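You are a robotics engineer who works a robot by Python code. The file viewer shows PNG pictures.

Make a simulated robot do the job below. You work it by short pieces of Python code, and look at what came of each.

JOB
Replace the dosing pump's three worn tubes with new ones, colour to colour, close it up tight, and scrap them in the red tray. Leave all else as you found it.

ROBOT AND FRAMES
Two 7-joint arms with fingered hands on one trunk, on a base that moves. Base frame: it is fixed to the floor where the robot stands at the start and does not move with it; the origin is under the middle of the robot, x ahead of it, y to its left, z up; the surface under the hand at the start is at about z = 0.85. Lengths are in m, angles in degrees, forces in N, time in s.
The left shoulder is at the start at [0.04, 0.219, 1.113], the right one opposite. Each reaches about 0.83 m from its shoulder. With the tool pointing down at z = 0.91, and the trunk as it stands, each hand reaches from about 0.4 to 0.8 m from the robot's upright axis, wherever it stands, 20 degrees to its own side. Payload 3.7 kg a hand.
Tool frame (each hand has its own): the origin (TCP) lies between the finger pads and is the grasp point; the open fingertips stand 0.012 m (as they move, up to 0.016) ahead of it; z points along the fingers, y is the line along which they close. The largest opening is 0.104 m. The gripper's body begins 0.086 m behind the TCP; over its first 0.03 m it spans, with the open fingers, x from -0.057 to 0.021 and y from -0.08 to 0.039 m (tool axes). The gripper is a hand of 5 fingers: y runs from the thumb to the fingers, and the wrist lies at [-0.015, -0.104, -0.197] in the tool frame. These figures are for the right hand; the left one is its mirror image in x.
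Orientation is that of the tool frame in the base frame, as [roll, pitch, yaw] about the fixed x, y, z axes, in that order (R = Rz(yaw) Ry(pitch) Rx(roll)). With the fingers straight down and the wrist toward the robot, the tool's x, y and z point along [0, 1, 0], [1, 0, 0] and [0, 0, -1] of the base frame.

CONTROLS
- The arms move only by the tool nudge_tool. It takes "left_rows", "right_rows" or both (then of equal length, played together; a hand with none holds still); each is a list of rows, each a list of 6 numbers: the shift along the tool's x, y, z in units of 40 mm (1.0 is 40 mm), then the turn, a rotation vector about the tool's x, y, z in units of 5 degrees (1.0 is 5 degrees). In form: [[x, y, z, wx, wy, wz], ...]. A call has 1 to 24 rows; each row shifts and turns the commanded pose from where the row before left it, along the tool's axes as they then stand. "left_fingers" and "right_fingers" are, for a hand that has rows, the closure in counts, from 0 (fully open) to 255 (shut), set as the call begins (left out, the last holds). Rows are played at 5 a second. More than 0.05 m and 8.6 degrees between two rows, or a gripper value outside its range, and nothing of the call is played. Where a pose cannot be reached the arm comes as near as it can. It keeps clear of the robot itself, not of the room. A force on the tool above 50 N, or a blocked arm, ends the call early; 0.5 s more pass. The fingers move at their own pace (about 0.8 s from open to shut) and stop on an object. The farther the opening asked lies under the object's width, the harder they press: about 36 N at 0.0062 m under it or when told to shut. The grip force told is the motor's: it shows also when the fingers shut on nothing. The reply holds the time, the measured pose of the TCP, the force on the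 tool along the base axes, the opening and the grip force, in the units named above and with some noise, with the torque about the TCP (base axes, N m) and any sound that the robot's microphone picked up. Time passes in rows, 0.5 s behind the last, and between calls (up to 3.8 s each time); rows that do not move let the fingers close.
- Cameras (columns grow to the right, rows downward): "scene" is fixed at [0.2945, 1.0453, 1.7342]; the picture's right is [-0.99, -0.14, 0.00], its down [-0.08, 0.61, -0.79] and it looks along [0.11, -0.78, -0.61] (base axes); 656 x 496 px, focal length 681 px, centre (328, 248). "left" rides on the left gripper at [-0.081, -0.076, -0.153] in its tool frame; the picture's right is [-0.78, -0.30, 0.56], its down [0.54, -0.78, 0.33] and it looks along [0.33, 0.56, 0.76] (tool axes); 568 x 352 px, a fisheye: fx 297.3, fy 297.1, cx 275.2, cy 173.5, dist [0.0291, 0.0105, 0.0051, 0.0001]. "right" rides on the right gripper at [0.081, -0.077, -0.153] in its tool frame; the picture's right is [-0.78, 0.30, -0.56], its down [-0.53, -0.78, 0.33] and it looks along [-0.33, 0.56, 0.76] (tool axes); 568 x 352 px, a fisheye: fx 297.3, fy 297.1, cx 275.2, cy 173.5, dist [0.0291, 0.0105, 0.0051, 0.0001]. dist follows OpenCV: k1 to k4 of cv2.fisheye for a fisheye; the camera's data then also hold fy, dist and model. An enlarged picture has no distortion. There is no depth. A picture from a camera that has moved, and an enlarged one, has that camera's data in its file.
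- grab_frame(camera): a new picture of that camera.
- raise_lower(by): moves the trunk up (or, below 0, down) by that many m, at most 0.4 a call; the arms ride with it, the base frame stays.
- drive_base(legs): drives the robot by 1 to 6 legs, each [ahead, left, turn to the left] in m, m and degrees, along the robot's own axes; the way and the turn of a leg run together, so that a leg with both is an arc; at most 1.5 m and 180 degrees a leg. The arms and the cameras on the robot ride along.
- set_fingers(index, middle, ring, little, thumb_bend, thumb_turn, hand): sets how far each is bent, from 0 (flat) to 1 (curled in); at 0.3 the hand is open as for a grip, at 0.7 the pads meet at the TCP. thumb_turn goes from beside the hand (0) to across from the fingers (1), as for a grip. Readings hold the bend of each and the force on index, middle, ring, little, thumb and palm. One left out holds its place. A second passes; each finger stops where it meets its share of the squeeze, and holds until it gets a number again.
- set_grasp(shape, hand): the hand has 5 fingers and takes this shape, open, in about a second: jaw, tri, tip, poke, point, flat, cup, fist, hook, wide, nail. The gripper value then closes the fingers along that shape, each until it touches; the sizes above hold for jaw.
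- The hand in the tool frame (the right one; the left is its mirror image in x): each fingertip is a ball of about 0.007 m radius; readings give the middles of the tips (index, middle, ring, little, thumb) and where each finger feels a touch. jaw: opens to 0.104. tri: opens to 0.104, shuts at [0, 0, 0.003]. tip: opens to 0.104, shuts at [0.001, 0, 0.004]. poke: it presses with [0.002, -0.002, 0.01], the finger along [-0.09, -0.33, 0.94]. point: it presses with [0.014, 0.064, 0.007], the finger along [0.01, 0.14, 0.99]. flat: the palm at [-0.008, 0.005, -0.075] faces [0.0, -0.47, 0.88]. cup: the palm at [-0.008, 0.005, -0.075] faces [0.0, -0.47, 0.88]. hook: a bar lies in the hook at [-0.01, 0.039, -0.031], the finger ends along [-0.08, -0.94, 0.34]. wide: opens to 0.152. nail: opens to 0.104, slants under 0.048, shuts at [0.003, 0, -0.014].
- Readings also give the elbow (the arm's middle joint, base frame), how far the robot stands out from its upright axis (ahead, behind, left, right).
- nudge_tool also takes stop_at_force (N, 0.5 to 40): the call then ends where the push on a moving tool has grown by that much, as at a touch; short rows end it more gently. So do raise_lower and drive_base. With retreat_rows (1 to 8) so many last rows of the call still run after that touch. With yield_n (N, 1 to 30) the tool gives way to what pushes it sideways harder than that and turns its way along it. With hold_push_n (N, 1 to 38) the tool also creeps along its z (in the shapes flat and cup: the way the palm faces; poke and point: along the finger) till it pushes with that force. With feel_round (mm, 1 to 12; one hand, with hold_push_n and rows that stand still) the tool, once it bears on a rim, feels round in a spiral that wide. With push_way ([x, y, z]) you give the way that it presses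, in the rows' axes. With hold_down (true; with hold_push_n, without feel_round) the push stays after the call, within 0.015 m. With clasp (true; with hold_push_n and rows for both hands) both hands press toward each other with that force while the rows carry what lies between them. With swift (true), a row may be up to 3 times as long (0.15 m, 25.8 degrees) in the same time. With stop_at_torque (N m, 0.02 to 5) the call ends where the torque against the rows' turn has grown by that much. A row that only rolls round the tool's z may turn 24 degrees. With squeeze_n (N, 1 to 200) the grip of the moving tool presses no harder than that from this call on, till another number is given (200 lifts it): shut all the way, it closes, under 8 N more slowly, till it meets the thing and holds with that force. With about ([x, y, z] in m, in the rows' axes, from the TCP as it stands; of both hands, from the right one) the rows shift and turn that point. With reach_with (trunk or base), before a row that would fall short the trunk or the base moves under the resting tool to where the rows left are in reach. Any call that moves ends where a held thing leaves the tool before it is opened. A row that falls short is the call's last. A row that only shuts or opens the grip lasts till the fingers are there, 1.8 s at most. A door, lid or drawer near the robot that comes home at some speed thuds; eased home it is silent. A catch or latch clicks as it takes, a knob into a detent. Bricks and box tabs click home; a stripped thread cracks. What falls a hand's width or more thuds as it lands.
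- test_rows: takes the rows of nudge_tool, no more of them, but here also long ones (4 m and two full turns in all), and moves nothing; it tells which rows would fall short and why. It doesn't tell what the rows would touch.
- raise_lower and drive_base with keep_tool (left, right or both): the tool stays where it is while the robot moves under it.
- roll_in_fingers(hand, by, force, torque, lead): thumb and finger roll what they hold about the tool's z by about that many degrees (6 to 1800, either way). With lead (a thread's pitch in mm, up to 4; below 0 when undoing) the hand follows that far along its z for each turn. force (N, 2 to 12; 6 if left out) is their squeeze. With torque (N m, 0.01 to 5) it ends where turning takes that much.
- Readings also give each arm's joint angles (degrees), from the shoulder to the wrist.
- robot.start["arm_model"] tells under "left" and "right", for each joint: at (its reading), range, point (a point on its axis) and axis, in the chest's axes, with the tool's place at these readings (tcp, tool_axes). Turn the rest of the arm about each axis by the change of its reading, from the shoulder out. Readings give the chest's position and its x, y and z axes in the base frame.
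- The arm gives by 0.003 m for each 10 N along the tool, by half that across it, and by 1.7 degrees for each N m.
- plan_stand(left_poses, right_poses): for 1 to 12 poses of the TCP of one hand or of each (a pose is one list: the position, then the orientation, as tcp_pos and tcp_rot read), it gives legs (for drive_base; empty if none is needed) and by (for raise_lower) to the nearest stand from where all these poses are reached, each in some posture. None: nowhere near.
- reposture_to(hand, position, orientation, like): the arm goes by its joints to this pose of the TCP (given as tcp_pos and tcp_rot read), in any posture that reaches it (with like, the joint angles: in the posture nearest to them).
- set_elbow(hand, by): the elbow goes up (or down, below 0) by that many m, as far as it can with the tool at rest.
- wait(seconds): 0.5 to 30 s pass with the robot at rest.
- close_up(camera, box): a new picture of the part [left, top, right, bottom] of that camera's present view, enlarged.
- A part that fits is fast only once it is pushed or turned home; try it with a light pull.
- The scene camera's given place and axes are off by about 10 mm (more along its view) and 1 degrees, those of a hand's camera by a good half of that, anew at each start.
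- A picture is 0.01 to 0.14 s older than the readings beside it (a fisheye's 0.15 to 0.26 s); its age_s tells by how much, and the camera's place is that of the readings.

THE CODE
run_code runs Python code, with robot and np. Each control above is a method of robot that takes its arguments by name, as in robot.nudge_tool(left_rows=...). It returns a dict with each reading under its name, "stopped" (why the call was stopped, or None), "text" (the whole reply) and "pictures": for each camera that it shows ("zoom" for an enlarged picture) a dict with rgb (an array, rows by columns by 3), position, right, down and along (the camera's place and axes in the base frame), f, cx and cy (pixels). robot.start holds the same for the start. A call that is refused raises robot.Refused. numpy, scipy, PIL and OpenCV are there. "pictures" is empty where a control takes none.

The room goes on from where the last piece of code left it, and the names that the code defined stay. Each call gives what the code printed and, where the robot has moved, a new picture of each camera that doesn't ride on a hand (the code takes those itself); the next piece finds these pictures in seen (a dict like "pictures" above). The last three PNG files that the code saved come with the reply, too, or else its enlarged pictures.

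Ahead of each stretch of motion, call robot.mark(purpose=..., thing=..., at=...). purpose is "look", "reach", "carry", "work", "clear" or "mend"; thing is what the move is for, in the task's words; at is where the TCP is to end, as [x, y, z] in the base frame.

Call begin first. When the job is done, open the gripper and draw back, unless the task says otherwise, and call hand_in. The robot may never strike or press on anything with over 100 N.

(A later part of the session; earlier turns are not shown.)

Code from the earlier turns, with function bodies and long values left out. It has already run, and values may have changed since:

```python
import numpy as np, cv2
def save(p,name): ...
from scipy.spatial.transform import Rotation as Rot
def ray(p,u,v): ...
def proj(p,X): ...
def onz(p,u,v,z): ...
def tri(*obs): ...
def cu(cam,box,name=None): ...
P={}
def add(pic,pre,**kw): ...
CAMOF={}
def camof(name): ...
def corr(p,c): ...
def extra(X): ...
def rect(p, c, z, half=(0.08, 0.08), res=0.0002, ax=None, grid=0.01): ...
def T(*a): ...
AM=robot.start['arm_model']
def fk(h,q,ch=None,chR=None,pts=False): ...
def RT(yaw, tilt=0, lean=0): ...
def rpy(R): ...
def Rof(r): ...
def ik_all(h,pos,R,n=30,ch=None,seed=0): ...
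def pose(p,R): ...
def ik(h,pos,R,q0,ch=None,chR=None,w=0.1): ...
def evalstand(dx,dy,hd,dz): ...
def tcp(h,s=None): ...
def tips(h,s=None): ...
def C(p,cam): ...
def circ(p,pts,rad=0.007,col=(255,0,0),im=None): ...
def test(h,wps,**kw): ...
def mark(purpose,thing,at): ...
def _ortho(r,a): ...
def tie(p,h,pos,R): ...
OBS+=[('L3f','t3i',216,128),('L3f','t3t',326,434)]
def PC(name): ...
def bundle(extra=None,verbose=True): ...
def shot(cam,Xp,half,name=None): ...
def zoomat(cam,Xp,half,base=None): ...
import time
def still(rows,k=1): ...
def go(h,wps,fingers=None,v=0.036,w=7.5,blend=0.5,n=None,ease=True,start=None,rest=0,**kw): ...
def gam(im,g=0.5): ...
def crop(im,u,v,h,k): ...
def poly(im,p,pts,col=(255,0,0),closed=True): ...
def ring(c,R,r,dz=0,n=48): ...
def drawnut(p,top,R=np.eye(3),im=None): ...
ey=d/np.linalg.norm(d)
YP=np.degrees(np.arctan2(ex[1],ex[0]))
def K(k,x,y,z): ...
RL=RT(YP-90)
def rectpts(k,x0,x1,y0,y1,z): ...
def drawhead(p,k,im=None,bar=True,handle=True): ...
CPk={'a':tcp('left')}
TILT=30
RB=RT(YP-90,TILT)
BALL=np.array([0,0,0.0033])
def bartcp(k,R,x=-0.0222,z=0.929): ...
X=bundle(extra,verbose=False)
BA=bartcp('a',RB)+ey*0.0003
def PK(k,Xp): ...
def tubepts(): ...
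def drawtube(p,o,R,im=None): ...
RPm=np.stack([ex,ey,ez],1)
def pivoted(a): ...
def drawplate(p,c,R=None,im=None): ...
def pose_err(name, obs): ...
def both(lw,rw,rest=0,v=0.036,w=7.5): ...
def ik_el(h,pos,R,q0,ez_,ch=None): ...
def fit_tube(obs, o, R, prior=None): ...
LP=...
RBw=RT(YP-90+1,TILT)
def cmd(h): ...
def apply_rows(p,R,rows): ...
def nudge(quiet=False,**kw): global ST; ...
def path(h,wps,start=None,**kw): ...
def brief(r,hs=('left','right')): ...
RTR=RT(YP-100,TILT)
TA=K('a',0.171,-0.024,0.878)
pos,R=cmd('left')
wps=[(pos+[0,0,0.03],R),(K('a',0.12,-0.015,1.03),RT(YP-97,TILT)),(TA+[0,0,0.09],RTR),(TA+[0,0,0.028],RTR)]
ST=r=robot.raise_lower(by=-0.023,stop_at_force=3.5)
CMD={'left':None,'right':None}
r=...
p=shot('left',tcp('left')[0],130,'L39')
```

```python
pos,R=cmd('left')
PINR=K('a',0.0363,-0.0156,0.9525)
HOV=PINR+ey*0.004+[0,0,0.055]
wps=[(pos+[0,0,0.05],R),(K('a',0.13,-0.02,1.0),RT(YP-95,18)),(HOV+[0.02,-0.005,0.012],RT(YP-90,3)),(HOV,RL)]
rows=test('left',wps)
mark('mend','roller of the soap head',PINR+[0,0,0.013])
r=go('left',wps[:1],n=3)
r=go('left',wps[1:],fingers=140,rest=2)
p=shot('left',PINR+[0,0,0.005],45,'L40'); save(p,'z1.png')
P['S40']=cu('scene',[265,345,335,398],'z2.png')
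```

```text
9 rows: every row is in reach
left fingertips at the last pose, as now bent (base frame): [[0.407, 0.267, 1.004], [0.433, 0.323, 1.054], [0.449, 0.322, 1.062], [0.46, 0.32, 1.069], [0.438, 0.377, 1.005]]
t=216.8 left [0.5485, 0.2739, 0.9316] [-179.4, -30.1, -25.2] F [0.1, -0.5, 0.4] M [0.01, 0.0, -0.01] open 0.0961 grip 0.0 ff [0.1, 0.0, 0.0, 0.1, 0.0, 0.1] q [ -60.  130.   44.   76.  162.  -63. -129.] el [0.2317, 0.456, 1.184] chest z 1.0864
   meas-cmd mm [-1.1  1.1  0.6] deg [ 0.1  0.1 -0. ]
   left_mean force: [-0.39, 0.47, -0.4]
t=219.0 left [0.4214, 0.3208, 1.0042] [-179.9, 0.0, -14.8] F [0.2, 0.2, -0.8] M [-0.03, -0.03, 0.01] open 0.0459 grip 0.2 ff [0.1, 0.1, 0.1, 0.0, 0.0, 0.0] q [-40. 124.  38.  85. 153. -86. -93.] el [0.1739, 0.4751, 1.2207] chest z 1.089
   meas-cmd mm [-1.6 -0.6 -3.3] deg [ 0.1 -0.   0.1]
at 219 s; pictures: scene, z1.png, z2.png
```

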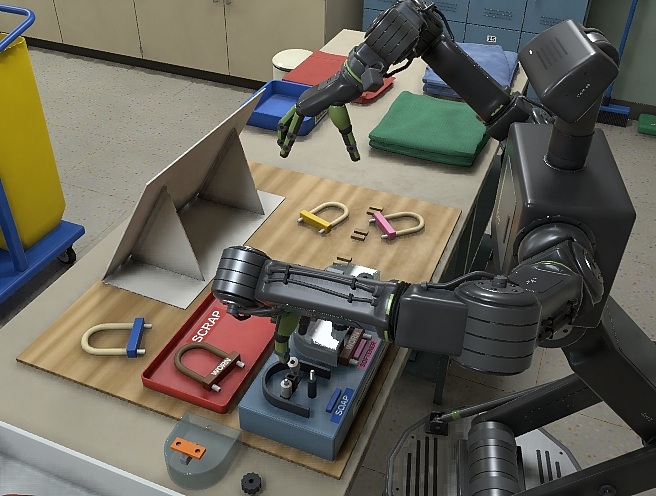

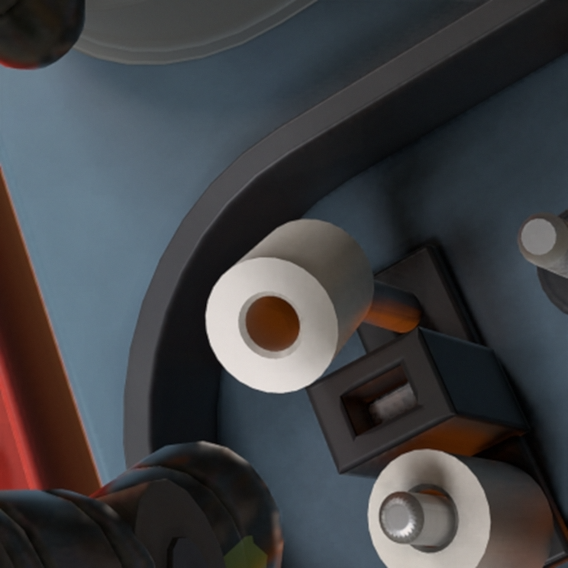

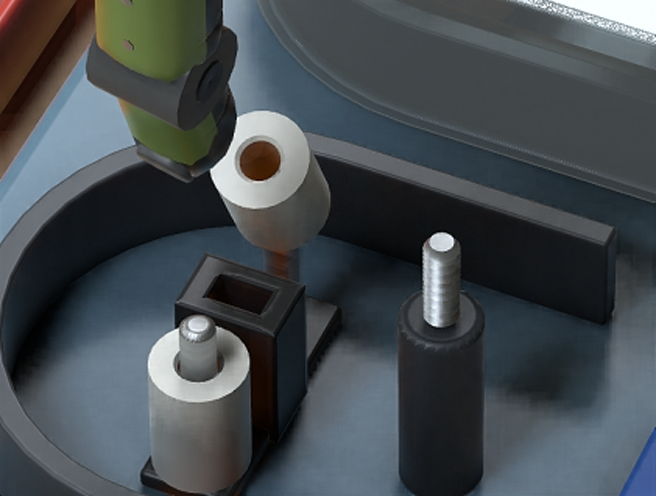

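```python
def fixed(name,obs):
    p=C(P[name],camof(name)); q=dict(p); q['position']=p['position']+pose_err(name,obs); return q
pl=fixed('L40',[(X['a_stud'],(538,237)),(X['a_pinL'],(397,517))]); ps=fixed('S40',[(X['a_stud'],(442,243)),(X['a_pinL'],(198,324))]) if False else None
CAMOF['S40']='scene'; ps=fixed('S40',[(X['a_stud'],(442,243)),(X['a_pinL'],(198,324))])
print(pl['position']-C(P['L40'],'left')['position'], ps['position']-PC('S40')['position'])
top,e=tri((pl,272,324),(ps,260,160)); print(PK('a',top),e)
bot,e=tri((pl,313,283),(ps,283,203)); print(PK('a',bot),e)
ax=(top-bot)/np.linalg.norm(top-bot); print(np.linalg.norm(top-bot),RPm.T@ax,np.degrees(np.arccos(ax[2])))
def Rz_to(a):
    v=np.cross([0,0,1],a); return Rot.from_rotvec(v/np.linalg.norm(v)*np.arccos(a[2])).as_matrix()
Rr=Rz_to(ax)
ims=[]
for p in (pl,ps):
    im=p['rgb'].copy(); poly(im,p,ring(top,Rr,0.0074)); poly(im,p,ring(bot,Rr,0.0074),(0,255,0)); poly(im,p,ring(PINR,np.eye(3),0.0025),(255,255,0)); poly(im,p,ring(K('a',0.0364,0.016,0.9443),np.eye(3),0.0074));ims.append(im)
save(ims[0],'z1.png'); save(ims[1],'z2.png')
```

```text
[0.0004 0.0004 0.001 ] [0.0003 0.001  0.0006]
[ 35.3  -6.9 968.6] [0.00012972227574742048, 0.00012972227574726742]
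[ 35.6 -15.4 950.1] [6.229899192330197e-05, 6.229899192314062e-05]
0.020401639901466786 [-0.0148  0.421   0.9069] 24.914536311495095
at 219 s; pictures: z1.png, z2.png
```

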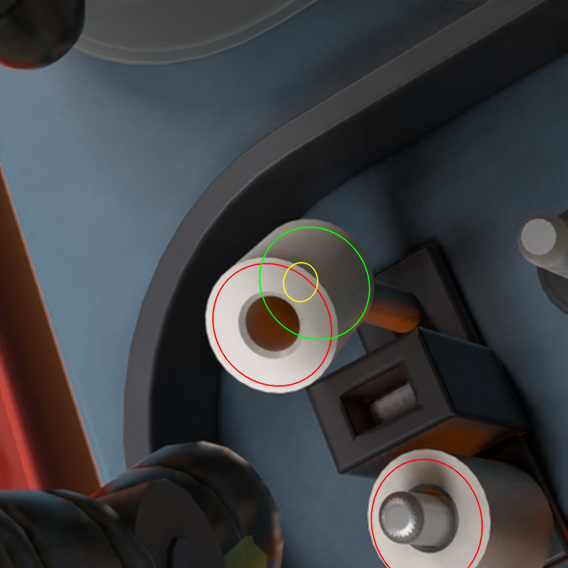

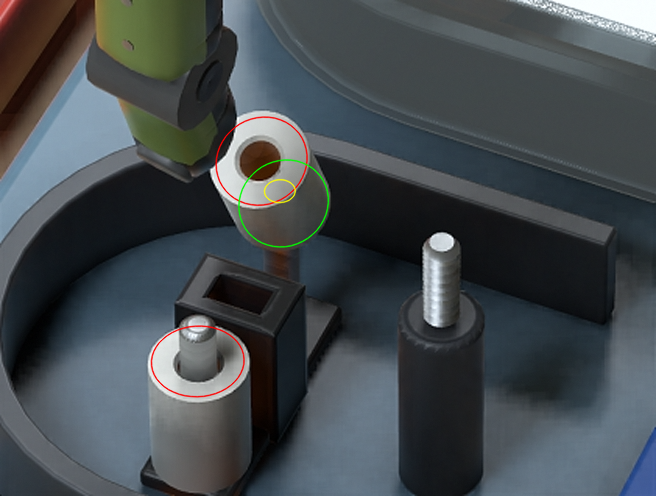

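```python
CMD['left']=None
tg=K('a',0.0358,-0.0158,0.9662)
r=go('left',[(tg,RL)],fingers=148,v=0.01,rest=2); print(tg,r['left_fingertips'])
p=shot('left',PINR+[0,0,0.005],55,'L41'); im=circ(p,tips('left')); poly(im,p,ring(top,Rr,0.008)); poly(im,p,ring(X['a_stud'],np.eye(3),0.0025),(0,255,0)); save(im,'z1.png')
P['S41']=cu('scene',[265,345,335,398],'z2.png')
```

```text
left_mean force: [0.06, -0.16, 0.05]
t=220.6 left [0.4227, 0.3193, 0.9703] [-180.0, -0.1, -14.9] F [-1.3, -0.1, -0.1] M [-0.02, -0.02, 0.01] open 0.044 grip 0.1 ff [0.0, 0.1, 0.1, 0.1, 0.0, 0.1] q [-44. 123.  37.  87. 151. -81. -95.] el [0.1779, 0.4779, 1.2125] chest z 1.089
   meas-cmd mm [1.3 1.8 4.1] deg [-0.  -0.1  0. ]
[0.4214 0.3175 0.9662] [[-0.0004, 0.0292, 0.004], [0.0094, -0.0042, -0.0469], [0.0238, -0.0071, -0.0567], [0.0371, -0.008, -0.0608], [-0.0008, -0.0303, 0.0035]]
at 221 s; pictures: scene, z1.png, z2.png
```

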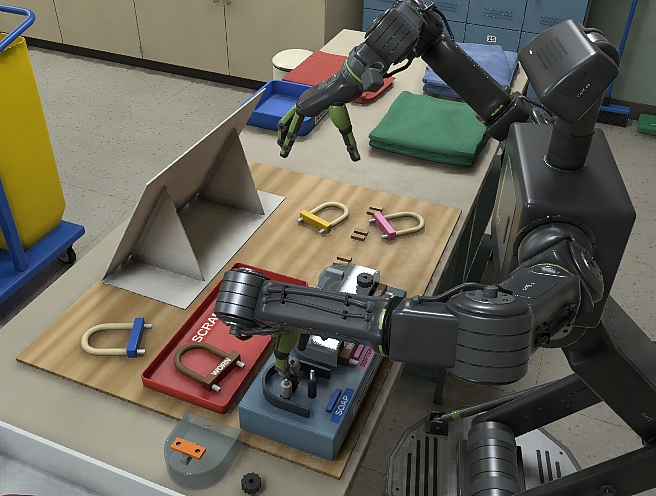

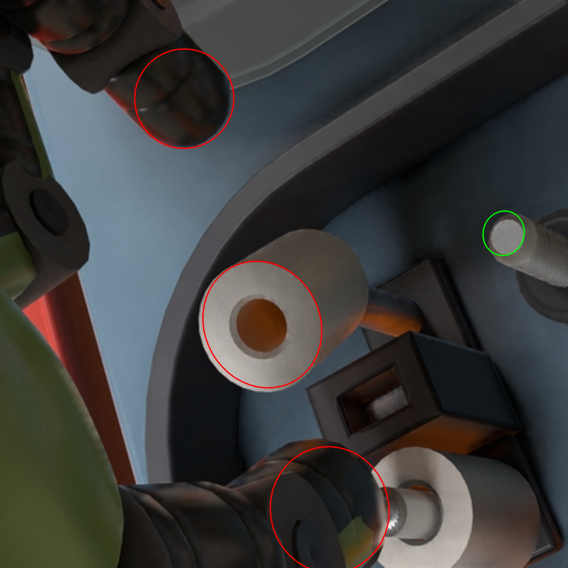

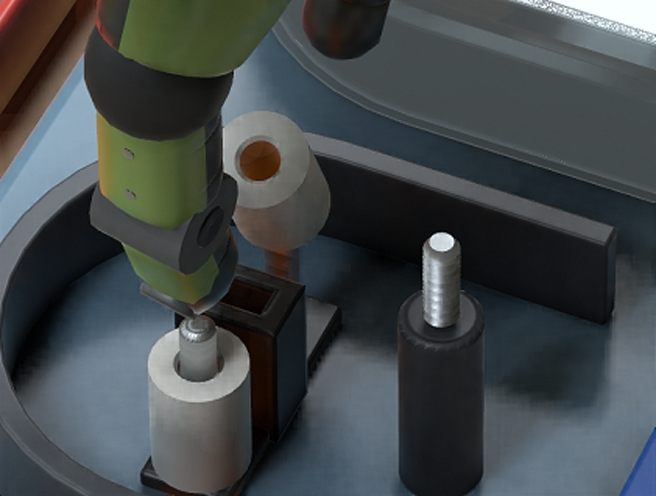

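```python
CMD['left']=(CMD['left'][0]+[0.0016,0.0006,0.0033],RL)
r=go('left',[(tg+[0,-0.0006,-0.0004],RL)],n=2,rest=1)
if abs(tcp('left')[0]-tg).max()<0.0015:
    r=nudge(left_rows=[[0]*6]*3,left_fingers=222,squeeze_n=3); print(r['left_fingertips'])
p=shot('left',PINR+[0,0,0.005],55,'L42'); im=circ(p,tips('left')); poly(im,p,ring(top,Rr,0.008)); poly(im,p,ring(X['a_stud'],np.eye(3),0.0025),(0,255,0)); save(im,'z1.png')
P['S42']=cu('scene',[265,345,335,398],'z2.png')
```

```text
t=221.3 left [0.4217, 0.3173, 0.9649] [-180.0, -0.1, -14.9] F [-0.4, -0.2, 0.5] M [0.0, -0.01, -0.03] open 0.044 grip 0.0 ff [0.1, 0.1, 0.0, 0.0, 0.0, 0.0] q [-44. 123.  37.  87. 151. -81. -94.] el [0.1785, 0.4809, 1.2073] chest z 1.089
   meas-cmd mm [ 0.3  0.4 -0.9] deg [-0.  -0.1  0. ]
   left_mean force: [0.29, 0.21, 0.05]
t=222.7 left [0.4216, 0.3175, 0.9649] [-180.0, -0.1, -14.9] F [0.0, -0.2, 0.1] M [0.02, -0.03, 0.01] open 0.0132 grip 0.0 ff [0.0, 0.0, 0.1, 0.0, 0.0, 0.1] q [-44. 123.  37.  87. 151. -81. -94.] el [0.1785, 0.4809, 1.2073] chest z 1.089
   meas-cmd mm [ 0.2  0.6 -0.9] deg [-0.  -0.1  0. ]
[[-0.0014, 0.0137, 0.004], [0.009, -0.0038, -0.0479], [0.0237, -0.007, -0.0551], [0.0358, -0.0078, -0.0606], [0.0004, -0.0145, 0.0039]]
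at 223 s; pictures: scene, z1.png, z2.png
```

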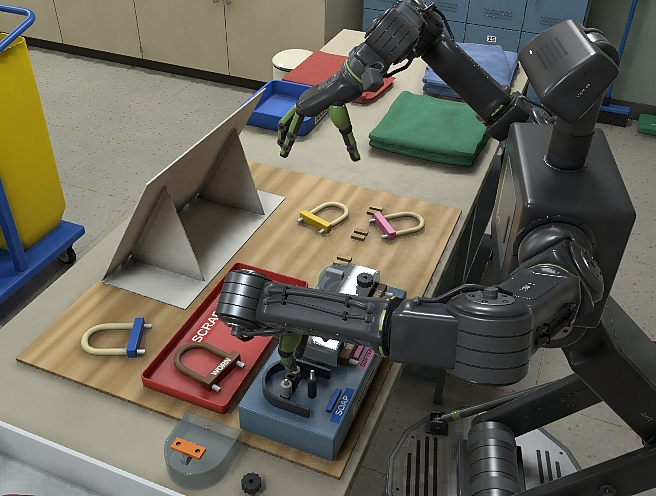

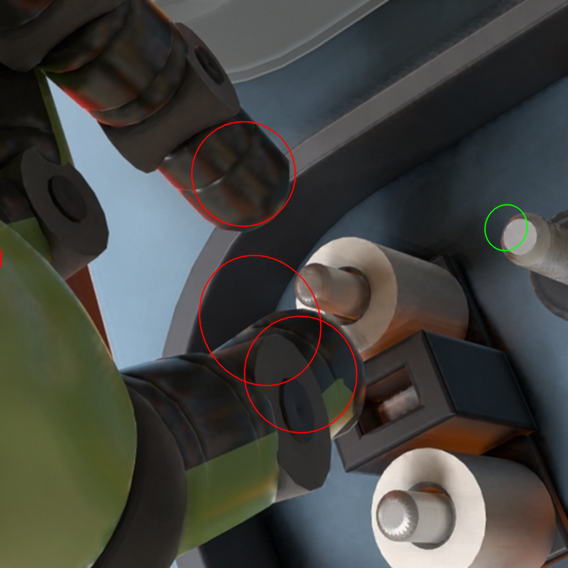

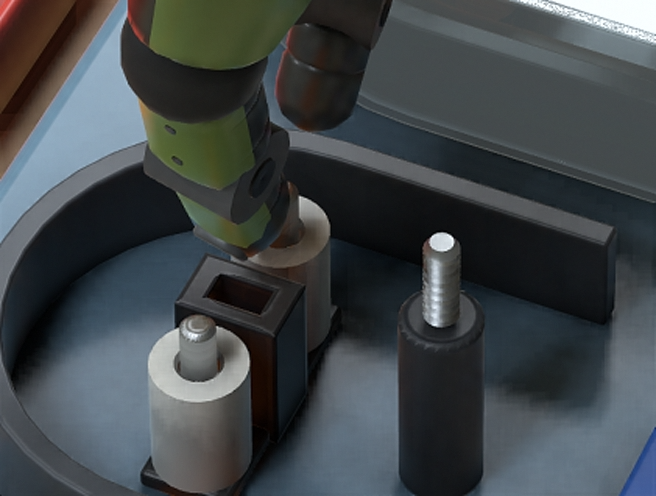

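```python
CH=np.array(ST['chest position']); CHR=np.array(ST['chest axes']).T
ob=[(PC(n),LP[k[-2:] if k[5]=='b' else 't'+k[-1]],u,v) for n,k,u,v in OBS if k.startswith('blue_')]
def yawR(a): return Rot.from_euler('z',a,degrees=True).as_matrix()
bo,bR=fit_tube(ob,np.array([0.72,0.217,0.862]),yawR(9.5)); print(bo,rpy(bR))
by=rpy(bR)[2]
RBl=RT(by-90,TILT)
BB=bo+[0,0,0.0125]-RBl@BALL
pos,R=cmd('left')
print(BB, robot.plan_stand(left_poses=[pose(BB,RBl)])['text'])
q,e,m=ik('left',BB,RBl,np.array([80,14,-46,30,85,-66,-99.])); print(np.round(q),e,m,fk('left',q,pts=True)[2][3])
for mid in [[(pos+[0,0,0.05],R)],[(pos+[0,0,0.05],R),(np.array([0.37,0.36,1.0]),RT(-95,30)),(np.array([0.5,0.36,0.98]),RT(-85,35))],[(pos+[0,0,0.05],R),(np.array([0.36,0.36,1.0]),RT(-95,45)),(np.array([0.55,0.33,0.97]),RT(-85,55))]]:
    test('left',mid+[(BB+[0,0,0.06],RBl),(BB,RBl)],v=0.045,w=8)
```

```text
fit rms mm 0.5768949832282235
[0.7214 0.2174 0.8614] [ 0.8966 -0.5065  9.6825]
[0.7198 0.2172 0.8767] legs: [[0.075, 0.0, 0.0], [0.0, 0.0, -15.0]]
by: 0.0
[ 73.  24. -48.  41.  83. -64. -87.] 1.6559244362290687e-08 39.356624660644506 [0.3282 0.3335 1.0173]
12 rows: left hand would fall short: row 9, 10, 11 (row 9: joint 1, 2 at its end (1 is at the shoulder); short by 0.042 m and 5.0 degrees; another posture of the arm reaches the last pose; with reach_with the robot looks for a place from which the rows are in reach)
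left fingertips at the last pose, as now bent (base frame): [[0.723, 0.203, 0.874], [0.703, 0.218, 0.924], [0.712, 0.223, 0.937], [0.719, 0.225, 0.948], [0.719, 0.232, 0.875]]
18 rows: every row is in reach
left fingertips at the last pose, as now bent (base frame): [[0.723, 0.203, 0.873], [0.703, 0.218, 0.923], [0.712, 0.222, 0.937], [0.719, 0.225, 0.948], [0.719, 0.232, 0.875]]
20 rows: every row is in reach
left fingertips at the last pose, as now bent (base frame): [[0.723, 0.203, 0.873], [0.703, 0.218, 0.923], [0.712, 0.222, 0.937], [0.719, 0.225, 0.948], [0.719, 0.231, 0.875]]
at 223 s; pictures: scene
```

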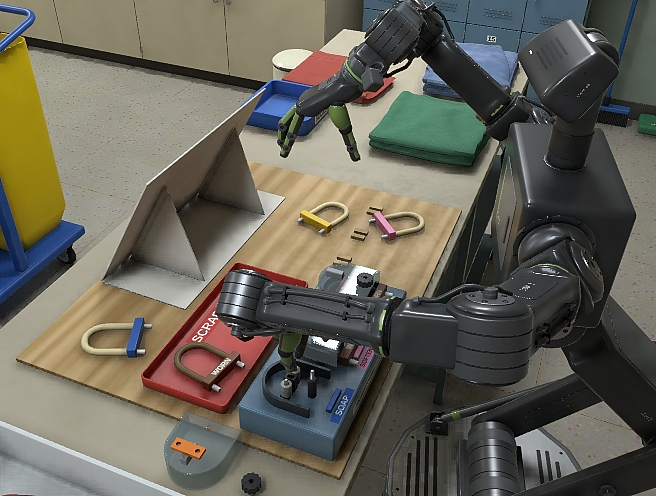

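```python
def jac(h,q,ch=None):
    p,R=fk(h,q,ch); J=np.zeros((6,7))
    for i in range(7):
        d=np.zeros(7); d[i]=0.01; p2,R2=fk(h,q+d,ch); J[:3,i]=(p2-p)/np.radians(0.01); J[3:,i]=Rot.from_matrix(R2@R.T).as_rotvec()/np.radians(0.01)
    return p,R,J
def sim(h,q,start,rows,k=0.0,ch=None,sub=3,qm=None):
    q=np.array(q,float); rg=np.array(AM[h]['range']); p,R=start; out=[]
    p0,R0=fk(h,q,ch); off=p0-p
    for w in rows:
        for s in range(sub):
            p,R=apply_rows(p,R,[np.array(w)/sub])
            for it in range(2):
                pc,Rc,J=jac(h,q,ch); e=np.r_[p+off-pc,Rot.from_matrix(R@Rc.T).as_rotvec()]
                Jp=J.T@np.linalg.inv(J@J.T+1e-5*np.eye(6)); dq=Jp@e
                if it==0 and k:
                    mid=(q-rg.mean(1))/((rg[:,1]-rg[:,0])/2); g=-k*mid if qm is None else -k*np.radians(q-qm)
                    dq+=(np.eye(7)-Jp@J)@g
                q=np.clip(q+np.degrees(dq),rg[:,0],rg[:,1])
        out.append((q.copy(),fk(h,q,ch,pts=True)[2]))
    return out
# replay of the carry to the tray
st=(np.array([0.368,0.3487,1.0004]),RBw); ch0=np.array([CH[0],CH[1],1.108])
w0=[(st[0]+[0,0,0.03],RBw),(K('a',0.12,-0.015,1.03),RT(YP-97,TILT)),(TA+[0,0,0.09],RTR),(TA+[0,0,0.028],RTR)]
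for k in [0,0.02,0.05]:
    o=sim('left',[-5,78,29,112,122,-85,-89],st,path('left',w0,start=st,v=0.028),k=k,ch=ch0); print(k,np.round(o[-1][0]),o[-1][1][3])
# replay from cover park to bar
st=(CPk['a'][0],RT(YP)); w1=[(st[0]+[0,0,0.05],st[1]),(K('a',0.06,0.10,1.01),RT(YP-35,8)),(BA+[0,0,0.075],RB)]
for k in [0,0.02,0.05]:
    o=sim('left',[-48,121,23,78,132,-32,-23],st,path('left',w1,start=st),k=k,ch=ch0); print(k,np.round(o[-1][0]),o[-1][1][3],'seen [-12 81 35 112 125 -83 -91]')
pos,R=cmd('left')
wps=[(pos+[0,0,0.05],R),(np.array([0.37,0.36,1.0]),RT(-95,30)),(np.array([0.5,0.36,0.98]),RT(-85,35)),(BB+[0,0,0.06],RBl),(BB,RBl)]
for k in [0,0.02]:
    for q,J in sim('left',ST['left_joint angles'],(pos,R),path('left',wps),k=k)[::2]: print(k,np.round(q),J[3],J[5])
```

```text
0 [ -66.  130.   44.   74.  164.  -60. -135.] [0.2426 0.4533 1.1827]
0.02 [ -66.  129.   46.   74.  162.  -60. -134.] [0.2403 0.4554 1.1822]
0.05 [ -66.  129.   48.   74.  160.  -60. -132.] [0.2375 0.458  1.1816]
0 [-12.  80.  36. 110. 125. -86. -92.] [0.0474 0.5343 1.0637] seen [-12 81 35 112 125 -83 -91]
0.02 [ -5.  78.  31. 110. 124. -88. -91.] [0.0526 0.5323 1.0524] seen [-12 81 35 112 125 -83 -91]
0.05 [  5.  73.  25. 110. 120. -93. -88.] [0.066  0.526  1.0278] seen [-12 81 35 112 125 -83 -91]
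0 [-43. 123.  38.  86. 152. -83. -94.] [0.1774 0.4782 1.2136] [0.4617 0.4133 1.1805]
0 [-34. 117.  37.  91. 149. -82. -91.] [0.1422 0.4956 1.21  ] [0.4273 0.4264 1.2128]
0 [-20.  98.  35. 105. 134. -77. -86.] [0.0755 0.532  1.1368] [0.3511 0.4526 1.1987]
0 [-15.  82.  38. 112. 121. -78. -82.] [0.0479 0.5357 1.0567] [0.307  0.468  1.1767]
0 [-21.  96.  30. 105. 127. -58. -89.] [0.0714 0.5342 1.1229] [0.353  0.4618 1.1623]
0 [-35. 110.  32.  97. 139. -44. -95.] [0.1223 0.5142 1.1767] [0.406  0.4444 1.1494]
0 [-48. 122.  39.  88. 147. -38. -97.] [0.1861 0.4805 1.1979] [0.4642 0.4068 1.1402]
0 [-59. 134.  44.  76. 153. -38. -97.] [0.245  0.4381 1.1963] [0.5225 0.3686 1.131 ]
0 [-66. 146.  48.  58. 158. -41. -98.] [0.2941 0.3839 1.1878] [0.5789 0.3306 1.1414]
0 [ -66.  147.   47.   49.  164.  -41. -102.] [0.2962 0.3801 1.1885] [0.5884 0.3664 1.1657]
0 [ -66.  147.   47.   50.  164.  -38. -104.] [0.2962 0.3801 1.1885] [0.5877 0.36   1.1611]
0.02 [-43. 123.  38.  86. 152. -83. -94.] [0.1774 0.4785 1.2129] [0.4617 0.4133 1.1805]
0.02 [-35. 117.  38.  91. 148. -82. -90.] [0.1424 0.4964 1.2081] [0.4273 0.4264 1.2128]
0.02 [-21.  98.  35. 105. 134. -77. -85.] [0.0756 0.5321 1.1363] [0.3511 0.4526 1.1987]
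0.02 [-12.  82.  36. 112. 120. -78. -82.] [0.049  0.5354 1.0541] [0.307  0.468  1.1767]
0.02 [-16.  97.  24. 105. 128. -57. -89.] [0.0706 0.5337 1.1285] [0.353  0.4618 1.1623]
0.02 [-33. 111.  29.  97. 141. -43. -96.] [0.1225 0.5122 1.1828] [0.406  0.4444 1.1494]
0.02 [-48. 123.  38.  88. 148. -38. -97.] [0.1862 0.4798 1.1994] [0.4642 0.4068 1.1402]
0.02 [-59. 134.  46.  76. 152. -38. -96.] [0.2448 0.4395 1.1939] [0.5225 0.3686 1.131 ]
0.02 [-66. 145.  51.  59. 155. -42. -96.] [0.292  0.3871 1.1877] [0.5775 0.3306 1.1498]
0.02 [ -66.  147.   50.   49.  161.  -42. -100.] [0.2962 0.3797 1.1891] [0.5885 0.36   1.1723]
0.02 [ -66.  147.   48.   50.  164.  -38. -104.] [0.2962 0.3801 1.1885] [0.5877 0.359  1.1615]
at 223 s; pictures: none, as the robot has not moved
```

```python
q0=np.array(ST['left_joint angles'])
up=(pos+[0,0,0.09],R)
q1=sim('left',q0,(pos,R),path('left',[up]))[-1][0]
for ezz in [1.08,1.14]:
    q2,er,el=ik_el('left',BB+[-0.01,0.01,0.09],RBl,np.array([90,20,-70,40,100,-60,-90.]),ezz); print(np.round(q1),np.round(q2),er,el)
    for t in np.linspace(0,1,7):
        p_,R_,J=fk('left',q1+(q2-q1)*t,pts=True); print('   ',p_,J[3])
# fast FK for search
def fkj(h,q,ch):
    m=AM[h]; R=np.eye(3); t=np.zeros(3); Pn=[];A=[]
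    for i in range(7):
        a=np.array(m['axis'][i]);a=a/np.linalg.norm(a);p=np.array(m['point'][i]); Pn.append(R@p+t); A.append(R@a)
        th=np.radians(q[i]-m['at'][i]); Kx=np.array([[0,-a[2],a[1]],[a[2],0,-a[0]],[-a[1],a[0],0]]); Ri=np.eye(3)+np.sin(th)*Kx+(1-np.cos(th))*Kx@Kx
        t=t+R@(p-Ri@p); R=R@Ri
    p=R@np.array(m['tcp'])+t; A=np.array(A); Pn=np.array(Pn)
    return ch+p,R@np.array(m['tool_axes']).T,np.vstack([np.cross(A,p-Pn).T,A.T]),ch+Pn
def sim(h,q,start,rows,k=0.005,ch=None,sub=2):
    ch=np.array(ST['chest position']) if ch is None else ch
    q=np.array(q,float); rg=np.array(AM[h]['range']); p,R=start; out=[]
    off=fkj(h,q,ch)[0]-p
    for w in rows:
        for s in range(sub):
            p,R=apply_rows(p,R,[np.array(w)/sub])
            for it in range(3):
                pc,Rc,J,Pn=fkj(h,q,ch); E=R@Rc.T; e=np.r_[p+off-pc,0.5*np.array([E[2,1]-E[1,2],E[0,2]-E[2,0],E[1,0]-E[0,1]])]
                for tr_ in range(2):
                    Jp=J.T@np.linalg.inv(J@J.T+1e-5*np.eye(6)); dq=Jp@e
                    if it==0 and k: dq+=(np.eye(7)-Jp@J)@(-k*(q-rg.mean(1))/((rg[:,1]-rg[:,0])/2))
                    qn=q+np.degrees(dq); bad=(qn<rg[:,0])|(qn>rg[:,1])
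                    if not bad.any(): break
                    J=J*(~bad)
                q=np.clip(qn,rg[:,0],rg[:,1])
        pc,Rc,J,Pn=fkj(h,q,ch); out.append((q.copy(),Pn,np.linalg.norm(p+off-pc)))
    return out
rng=np.random.default_rng(0); best=[]
t0=time.time()
for it in range(500):
    m1=(np.array([rng.uniform(.33,.5),rng.uniform(.25,.45),rng.uniform(1.0,1.06)]),RT(rng.uniform(-130,-30),rng.uniform(0,55),0))
    m2=(np.array([rng.uniform(.42,.62),rng.uniform(.25,.42),rng.uniform(.99,1.05)]),RT(rng.uniform(-130,-40),rng.uniform(0,50),0))
    w=[(pos+[0,0,0.035],R),m1,m2,(BB+[0,0,0.07],RBl),(BB,RBl)]
    rows=path('left',w); o=sim('left',q0,(pos,R),rows,sub=1)
    if max(x[2] for x in o)<0.002: best.append((len(rows),round(o[-1][1][3][2],3),np.round(o[-1][0]),m1[0],np.round(rpy(m1[1])),m2[0],np.round(rpy(m2[1])),w))
    if time.time()-t0>100: break
best.sort(key=lambda b:b[0]); print(it,len(best))
for b in best[:8]: print(b[:7])
```

```text
[-37. 127.  40.  80. 156. -92. -90.] [ 86.  30. -65.  45.  97. -66. -80.] 1.8885844532387376e-08 [0.3252 0.3603 1.08  ]
    [0.4205 0.3162 1.058 ] [0.1738 0.4665 1.2388]
    [0.4147 0.4649 1.057 ] [0.0921 0.5142 1.1973]
    [0.4058 0.5503 0.9908] [0.0585 0.5359 1.1163]
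    [0.4458 0.5456 0.9001] [0.087  0.5292 1.0343]
    [0.5343 0.4631 0.8492] [0.1646 0.4948 0.9903]
    [0.6331 0.3429 0.8719] [0.2574 0.4365 1.0066]
    [0.7098 0.2272 0.9667] [0.3252 0.3603 1.08  ]
[-37. 127.  40.  80. 156. -92. -90.] [ 101.   31. -105.   45.  133.  -53.  -87.] 7.055487106021055e-08 [0.3186 0.3648 1.14  ]
    [0.4205 0.3162 1.058 ] [0.1738 0.4665 1.2388]
    [0.4127 0.4613 1.0484] [0.0879 0.5146 1.1981]
    [0.4094 0.5315 0.9703] [0.0564 0.5361 1.1151]
    [0.4595 0.5012 0.8771] [0.0933 0.5286 1.0366]
    [0.5477 0.3997 0.835 ] [0.1783 0.4938 1.0066]
    [0.6351 0.2908 0.8642] [0.2682 0.4368 1.0452]
    [0.7098 0.2272 0.9667] [0.3186 0.3648 1.14  ]
499 5
(25, np.float64(1.011), array([ 72.,  22., -41.,  42.,  77., -66., -86.]), array([0.3321, 0.3926, 1.043 ]), array([180., -34.,  25.]), array([0.4347, 0.2919, 1.0245]), array([180., -50.,  -5.]))
(29, np.float64(1.011), array([ 72.,  22., -42.,  42.,  78., -66., -86.]), array([0.385 , 0.4166, 1.0533]), array([180., -43.,  34.]), array([0.4389, 0.3537, 1.0254]), array([180., -50., -14.]))
(31, np.float64(1.01), array([ 71.,  22., -41.,  42.,  76., -67., -86.]), array([0.4365, 0.2772, 1.0116]), array([180., -51.,  31.]), array([0.4912, 0.4173, 1.0031]), array([180., -36., -23.]))
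(32, np.float64(1.015), array([ 73.,  23., -45.,  42.,  80., -65., -86.]), array([0.4367, 0.2739, 1.0128]), array([180.,  -6.,  51.]), array([0.4646, 0.4044, 1.0369]), array([180., -48.,   0.]))
(33, np.float64(1.008), array([ 71.,  22., -39.,  42.,  75., -67., -87.]), array([0.4069, 0.408 , 1.0553]), array([180., -44.,  50.]), array([0.4846, 0.4051, 0.9992]), array([180., -32., -17.]))
at 223 s; pictures: none, as the robot has not moved
```

```python
OBST=np.array([K(k,x,y,z) for k in 'abc' for x,y,z in [(0,0,0.977),(0.056,0,0.973),(-0.013,0.047,0.96),(-0.013,-0.047,0.96)]]+[[0.40,0.575,0.94],[0.5,0.55,0.94],[0.6,0.52,0.94],[0.70,0.118,1.13],[0.775,0.095,1.0]])
def segd(a,b,Pts):
    d=b-a; t=np.clip((Pts-a)@d/(d@d),0,1); return np.linalg.norm(Pts-a-t[:,None]*d,axis=1).min()
def clear(o): return min(min(segd(x[1][3],x[1][5],OBST)-0.045,segd(x[1][1],x[1][3],OBST)-0.06) for x in o)
res=[]
t0=time.time()
for dz in [0.06,0.09]:
    ch=np.array(ST['chest position'])+[0,0,dz]; st=(pos+[0,0,dz],R)
    for it in range(450):
        m1=(np.array([rng.uniform(.36,.48),rng.uniform(.28,.40),rng.uniform(0.995,1.04)]),RT(rng.uniform(-115,-60),rng.uniform(20,48),0))
        w=[m1,(BB+[0,0,0.07],RBl),(BB,RBl)]
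        if it%2: w.insert(1,(np.array([rng.uniform(.5,.62),rng.uniform(.25,.36),rng.uniform(.96,1.0)]),RT(rng.uniform(-110,-70),rng.uniform(25,48),0)))
        rows=path('left',w,start=st); o=sim('left',q0,st,rows,sub=1,ch=ch)
        if max(x[2] for x in o)<0.002: res.append((dz,len(rows),round(clear(o),3),round(o[-1][1][3][2],3),np.round(o[-1][0]),m1[0],np.round(rpy(m1[1])),len(w),w))
res.sort(key=lambda b:b[1]); print(len(res),time.time()-t0)
for b in res[:14]: print(b[:8])
```

```text
56 34.31223392486572
(0.09, 21, np.float64(0.054), np.float64(1.081), array([ 68.,  21., -54.,  34.,  91., -55., -96.]), array([0.371 , 0.3732, 1.0339]), array([180., -37.,  -8.]), 4)
(0.09, 21, np.float64(0.047), np.float64(1.065), array([ 65.,  18., -36.,  34.,  75., -60., -97.]), array([0.3675, 0.3226, 1.011 ]), array([180., -41.,   8.]), 3)
(0.09, 21, np.float64(0.047), np.float64(1.064), array([ 65.,  18., -34.,  34.,  73., -61., -97.]), array([0.3679, 0.3029, 1.0157]), array([180., -44.,   4.]), 3)
(0.09, 21, np.float64(0.048), np.float64(1.067), array([ 65.,  18., -38.,  34.,  77., -59., -97.]), array([0.3884, 0.3643, 1.0156]), array([180., -28.,  22.]), 4)
(0.09, 21, np.float64(0.049), np.float64(1.07), array([ 66.,  19., -41.,  34.,  80., -58., -97.]), array([0.3717, 0.3144, 1.0133]), array([180., -35.,  20.]), 3)
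(0.09, 21, np.float64(0.047), np.float64(1.066), array([ 65.,  18., -36.,  34.,  75., -60., -97.]), array([0.361 , 0.3135, 1.0046]), array([180., -39.,  14.]), 3)
(0.09, 21, np.float64(0.043), np.float64(1.058), array([ 63.,  15., -24.,  34.,  64., -63., -98.]), array([0.384 , 0.3312, 1.021 ]), array([180., -40.,  16.]), 3)
(0.09, 21, np.float64(0.047), np.float64(1.066), array([ 65.,  18., -36.,  34.,  75., -60., -97.]), array([0.3813, 0.3805, 1.022 ]), array([180., -34.,  13.]), 4)
(0.09, 21, np.float64(0.049), np.float64(1.069), array([ 66.,  19., -40.,  34.,  79., -59., -97.]), array([0.3743, 0.3977, 1.0173]), array([180., -41.,  -3.]), 4)
(0.09, 21, np.float64(0.05), np.float64(1.073), array([ 67.,  20., -45.,  34.,  83., -57., -96.]), array([0.3859, 0.3685, 1.0143]), array([180., -46.,  -5.]), 4)
(0.09, 21, np.float64(0.051), np.float64(1.075), array([ 67.,  20., -47.,  34.,  85., -57., -96.]), array([0.374 , 0.3773, 1.0011]), array([180., -38.,   0.]), 3)
(0.09, 21, np.float64(0.049), np.float64(1.07), array([ 66.,  19., -41.,  34.,  79., -59., -97.]), array([0.3921, 0.3611, 1.0089]), array([180., -40.,   7.]), 4)
(0.09, 21, np.float64(0.05), np.float64(1.073), array([ 66.,  20., -44.,  34.,  83., -57., -96.]), array([0.4189, 0.348 , 1.0012]), array([180., -39.,  29.]), 3)
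(0.09, 21, np.float64(0.048), np.float64(1.068), array([ 65.,  19., -39.,  34.,  78., -59., -97.]), array([0.3728, 0.3448, 1.013 ]), array([180., -31.,   9.]), 4)
at 223 s; pictures: none, as the robot has not moved
```

```python
for dz in [0.09,0.11]:
    ch=np.array(ST['chest position'])+[0,0,dz]; st=(pos+[0,0,dz],R)
    for m1 in [(np.array([0.42,0.34,1.005]),RT(-85,33)),(np.array([0.40,0.345,1.005]),RT(-80,36)),(np.array([0.385,0.35,1.005]),RT(-78,38)),(np.array([0.38,0.35,1.005]),RT(-70,40))]:
        w=[m1,(np.array([0.56,0.29,0.985]),RT(-80,33)),(BB+[0,0,0.07],RBl),(BB,RBl)]; rows=path('left',w,start=st); out=[]
        for k in [0,0.01,0.02]:
            o=sim('left',q0,st,rows,sub=2,ch=ch,k=k); out.append((round(max(x[2] for x in o),3),round(float(clear(o)),3),int(o[-1][0][0]),int(o[-1][0][3]),int(min(x[0][0] for x in o[4:]))))
        print(dz,m1[0],len(rows),out)
```

```text
0.09 [0.42  0.34  1.005] 19 [(np.float64(0.119), 0.138, -65, 79, -65), (np.float64(0.153), 0.139, -58, 87, -65), (np.float64(0.182), 0.144, -52, 93, -65)]
0.09 [0.4   0.345 1.005] 20 [(np.float64(0.121), 0.138, -64, 80, -64), (np.float64(0.155), 0.139, -58, 88, -64), (np.float64(0.655), 0.143, -52, 56, -65)]
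0.09 [0.385 0.35  1.005] 21 [(np.float64(0.119), 0.137, -65, 79, -65), (np.float64(0.152), 0.137, -59, 87, -65), (np.float64(0.0), 0.047, 64, 33, -21)]
0.09 [0.38  0.35  1.005] 22 [(np.float64(0.0), 0.046, 64, 33, -22), (np.float64(0.0), 0.046, 64, 33, -21), (np.float64(0.0), 0.046, 64, 33, -21)]
0.11 [0.42  0.34  1.005] 19 [(np.float64(0.132), 0.145, -65, 81, -65), (np.float64(0.168), 0.145, -58, 89, -65), (np.float64(0.655), 0.145, -64, 81, -65)]
0.11 [0.4   0.345 1.005] 20 [(np.float64(0.134), 0.144, -65, 81, -65), (np.float64(0.168), 0.144, -58, 89, -65), (np.float64(0.658), 0.144, -64, 81, -65)]
0.11 [0.385 0.35  1.005] 21 [(np.float64(0.13), 0.143, -65, 81, -65), (np.float64(0.0), 0.058, 64, 28, -24), (np.float64(0.0), 0.058, 64, 28, -23)]
0.11 [0.38  0.35  1.005] 22 [(np.float64(0.0), 0.058, 64, 29, -25), (np.float64(0.0), 0.057, 64, 29, -24), (np.float64(0.0), 0.057, 64, 29, -23)]
at 223 s; pictures: none, as the robot has not moved
```

```python
def trunk(by,**kw):
    global ST
    old={h:(CMD[h],tcp(h)) for h in CMD}; z0=ST['chest position'][2]
    ST=r=robot.raise_lower(by=by,**kw)
    for h in CMD: CMD[h]=None if (r['stopped'] or old[h][0] is None) else (old[h][0][0]+[0,0,by],old[h][0][1])
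    brief(r); return r
mark('reach','new blue tube',BB)
r=trunk(0.10)
w=[(np.array([0.372,0.35,1.01]),RT(-68,42)),(np.array([0.56,0.29,0.985]),RT(-80,33)),(BB+[-0.005,0,0.075],RBl),(BB+[0,0,0.04],RBl)]
o=sim('left',ST['left_joint angles'],cmd('left'),path('left',w)); print(max(x[2] for x in o),clear(o),np.round(o[-1][0]))
if max(x[2] for x in o)<0.002 and clear(o)>0.03:
    r=go('left',w,fingers=20,rest=2,squeeze_n=15)
    p=shot('left',bo+[0,0,0.01],110,'L43'); save(circ(p,tips('left'),im=drawtube(p,bo,bR)),'z1.png')
```

```text
t=224.5 left [0.4209, 0.3177, 1.0672] [-180.0, 0.0, -14.9] F [-0.4, -0.2, -0.5] M [-0.04, -0.01, -0.01] open 0.0132 grip 0.1 ff [0.1, 0.1, 0.0, 0.0, 0.0, 0.0] q [-44. 123.  37.  87. 151. -81. -94.] el [0.177, 0.4792, 1.3078] chest z 1.1863
t=224.5 right [0.4268, 0.0414, 1.2657] [-179.9, 0.0, 90.0] F [0.7, 0.2, 0.8] M [-0.02, -0.05, -0.01] open 0.1036 grip 0.0 ff [0.1, 0.0, 0.0, 0.1, 0.0, 0.0] q [ 127.   10.  -81.   90.  -90.  100. -101.] el [0.2899, -0.2578, 1.3822] chest z 1.1863
3.056712467596429e-06 0.06458221260830721 [ 66.  20. -37.  38.  74. -62. -92.]
   left_mean force: [-0.2, 0.51, -0.23]
t=229.4 left [0.7208, 0.2158, 0.9161] [180.0, -30.0, 9.5] F [-0.6, 0.0, 0.1] M [0.02, 0.01, 0.0] open 0.0959 grip 0.0 ff [0.0, 0.1, 0.0, 0.0, 0.1, 0.0] q [ 66.  19. -35.  38.  73. -63. -93.] el [0.3244, 0.312, 1.0817] chest z 1.1912
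   meas-cmd mm [ 1.  -1.4 -0.6] deg [-0.  -0.  -0.2]
at 229 s; pictures: scene, z1.png
```

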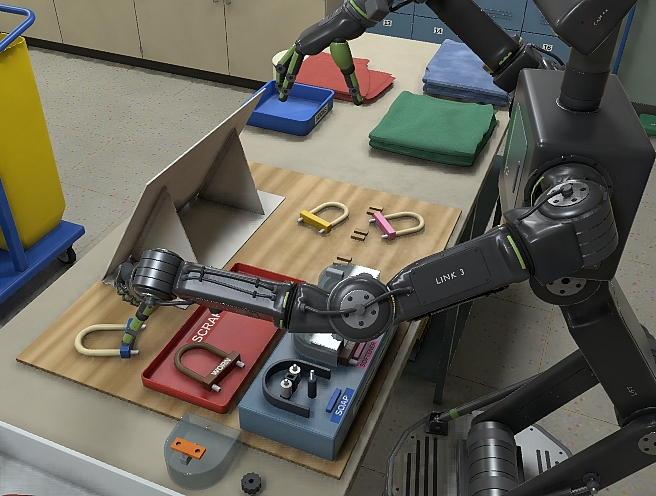

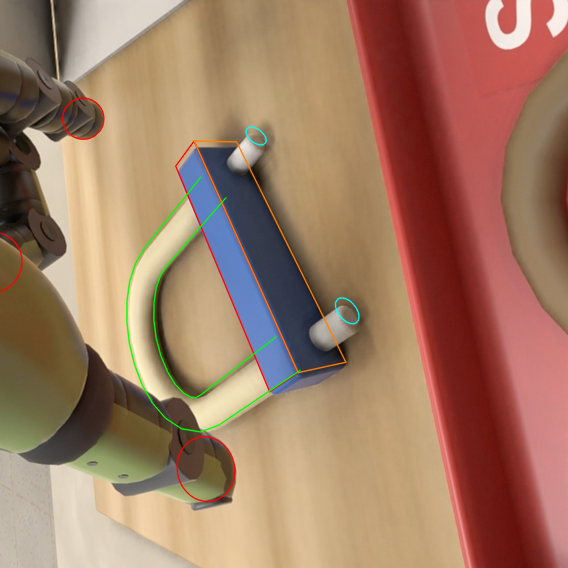

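```python
LP['tL']=[-.0207,.031,.006]; LP['tR']=[-.0207,-.031,.006]
p=C(P['L43'],'left')
bo2,bR2=fit_tube([(p,LP[k],u,v) for k,(u,v) in dict(FR=(177,168),NR=(197,146),FL=(274,395),NL=(300,375),nl=(346,362),tL=(347,314),tR=(256,140)).items()],np.r_[bo[:2],0.8615],yawR(by),[.002,.002,.001,.003,.003,.03]); print(bo2,rpy(bR2))
by=rpy(bR2)[2]; RBl=RT(by-90,TILT)
BB=bo2+bR2@[-0.0007,0,0.0122]-RBl@BALL
err=tcp('left')[0]-cmd('left')[0]
r=go('left',[(BB-err*0.5,RBl)],v=0.013,rest=2); print(BB)
p=shot('left',bo+[0,0,0.01],110,'L44'); save(circ(p,tips('left'),im=drawtube(p,bo2,bR2)),'z1.png')
```

```text
fit rms mm 0.5896304482274493
[0.7223 0.218  0.8598] [ 0.0758 -0.0103  9.2887]
   left_mean force: [-0.1, -0.14, -0.1]
t=232.7 left [0.7195, 0.2187, 0.876] [180.0, -30.0, 9.5] F [-0.7, -0.8, 0.3] M [-0.02, 0.0, -0.01] open 0.0959 grip 0.1 ff [0.0, 0.0, 0.0, 0.0, 0.0, 0.0] q [ 64.  18. -34.  33.  74. -60. -99.] el [0.3226, 0.3027, 1.0709] chest z 1.1912
   meas-cmd mm [0.  0.4 0.8] deg [-0.  -0.   0.2]
[0.72   0.2176 0.8749]
at 233 s; pictures: scene, z1.png
```

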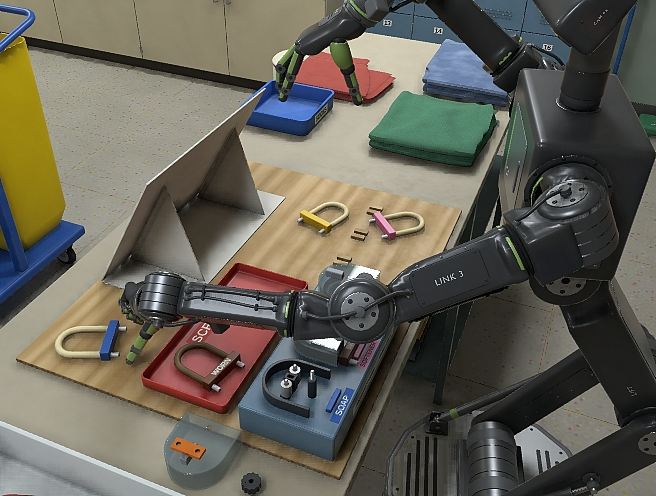

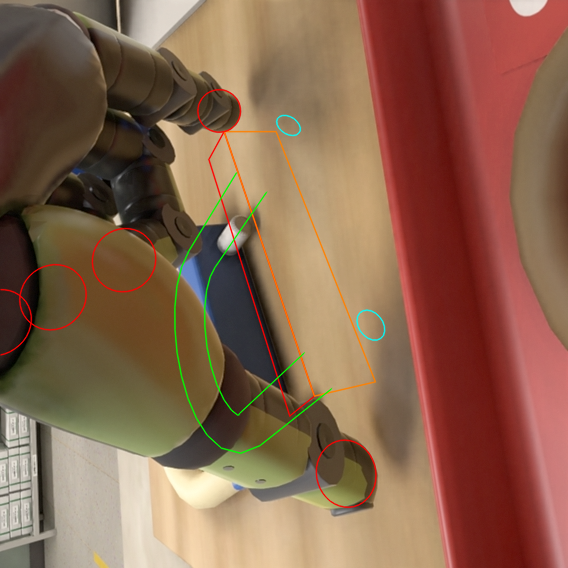

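```python
print(ST['text'][-700:])
P['S45']=cu('scene',[45,300,155,383],'z1.png')
S=C(robot.grab_frame(camera='scene')['pictures']['scene'],'scene')
d=cv2.absdiff(S['rgb'],P['S0']['rgb']); save(np.clip(d*2,0,255).astype(np.uint8),'z2.png')
```

```text
grasp_force: 0.1
right_shape: jaw
right_bend: [0.3, 0.3, 0.3, 0.3, 0.3, 0.97]
right_finger forces: [0.1, 0.0, 0.0, 0.0, 0.1, 0.0]
right_fingertips: [[0.0061, 0.0574, 0.0035], [-0.0109, 0.0585, 0.0043], [-0.0276, 0.0591, -0.0002], [-0.0434, 0.0563, -0.019], [0.0001, -0.0582, 0.0022]]
right_joint angles: [127.3, 10.2, -80.8, 90.2, -89.7, 99.3, -100.0]
right_elbow: [0.2891, -0.2558, 1.3864]
left joints allow a turn about the tool's z of: [10.0, -170.0]
trunk travel left (down, up): [-0.427, 0.045]
robot x, y, heading: [0.0015, -0.0007, -0.1]
stands out: [0.752, 0.323, 0.376, 0.315]
chest position: [0.0041, 0.0021, 1.1912]
chest axes: [[1.0, 0.0, -0.003], [0.0, 1.0, -0.001], [0.003, 0.001, 1.0]]
at 233 s; pictures: z1.png, z2.png
```

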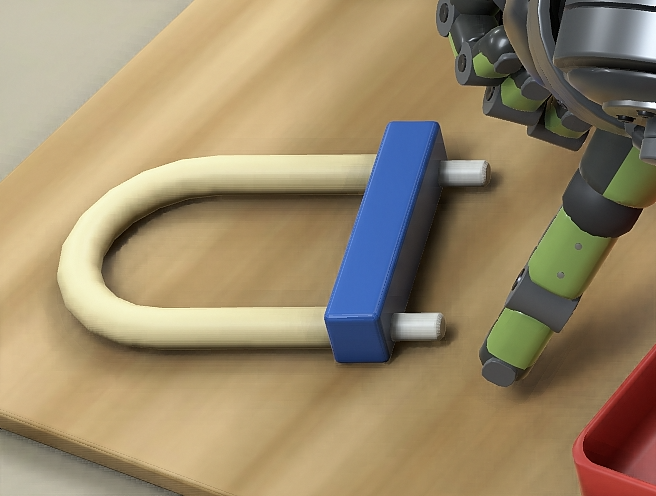

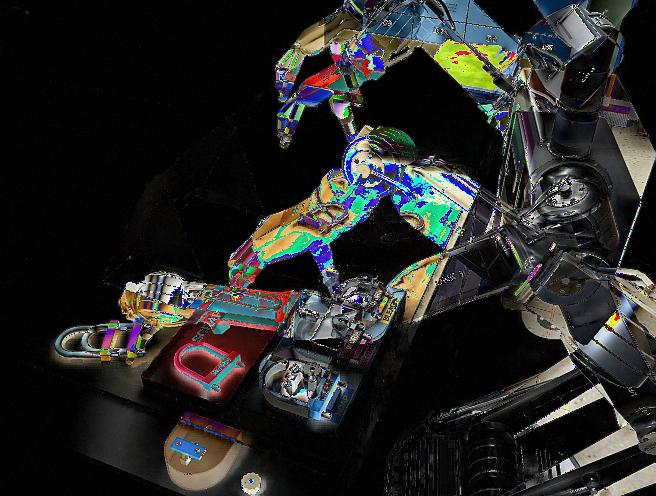

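```python
pr_=[.01,.01,.0002,.002,.002,.1]
o1,R1=fit_tube([(PC('S_blue'),LP[k],u,v) for k,(u,v) in dict(FR=(448,146),NR=(500,146),FL=(396,336),NL=(451,337),tR=(549,196),tL=(511,348)).items()],np.r_[bo[:2],0.8612],yawR(by),pr_)
o2,R2=fit_tube([(PC('S45'),LP[k],u,v) for k,(u,v) in dict(FR=(388,123),NR=(440,123),FL=(325,316),NL=(379,317),tR=(488,173),tL=(442,326)).items()],np.r_[bo[:2]+[0.045,0.005],0.8612],yawR(by),pr_)
print(o1,rpy(R1),o2,rpy(R2))
bo3=bo2+(o2-o1); by3=by+rpy(R2)[2]-rpy(R1)[2]; bR3=yawR(by3); print(bo3,by3)
p=C(P['L44'],'left'); save(drawtube(p,bo3,bR3),'z1.png')
for tl_ in [30,35,38,42]:
    for dz in [0,-0.04]:
        Rr=RT(by3-90,tl_); tg=bo3+bR3@[-0.0007,0,0.0122]-Rr@BALL; ch=np.array(ST['chest position'])+[0,0,dz]
        o=sim('left',ST['left_joint angles'],(cmd('left')[0]+[0,0,dz],cmd('left')[1]),path('left',[(tg,Rr)],start=(cmd('left')[0]+[0,0,dz],cmd('left')[1]),v=0.01),ch=ch)
        print(tl_,dz,round(o[-1][2],4),np.round(o[-1][0]),round(clear(o[-1:]),3))
```

```text
fit rms mm 0.9474339514260306
fit rms mm 0.7131271970738222
[0.7212 0.2171 0.8612] [ 0.0976 -0.01    9.6022] [0.7632 0.2303 0.8612] [ 0.076  -0.0018  9.1325]
[0.7643 0.2311 0.8598] 8.818986230497291
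30 0 0.0294 [  73.   13.  -41.   12.   86.  -58. -111.] 0.083
30 -0.04 0.0221 [  77.   11.  -23.   10.   67.  -62. -110.] 0.068
35 0 0.0173 [  71.   13.  -34.   15.   80.  -55. -115.] 0.071
35 -0.04 0.009 [  75.   12.  -32.   13.   77.  -57. -113.] 0.061
38 0 0.0092 [  71.   12.  -30.   11.   79.  -52. -121.] 0.072
38 -0.04 0.0012 [  75.   12.  -30.   11.   77.  -55. -117.] 0.059
42 0 0.0002 [  72.   11.  -26.    8.   80.  -49. -128.] 0.069
42 -0.04 0.0 [  67.   16.  -30.   27.   75.  -53. -111.] 0.03
at 233 s; pictures: z1.png
```

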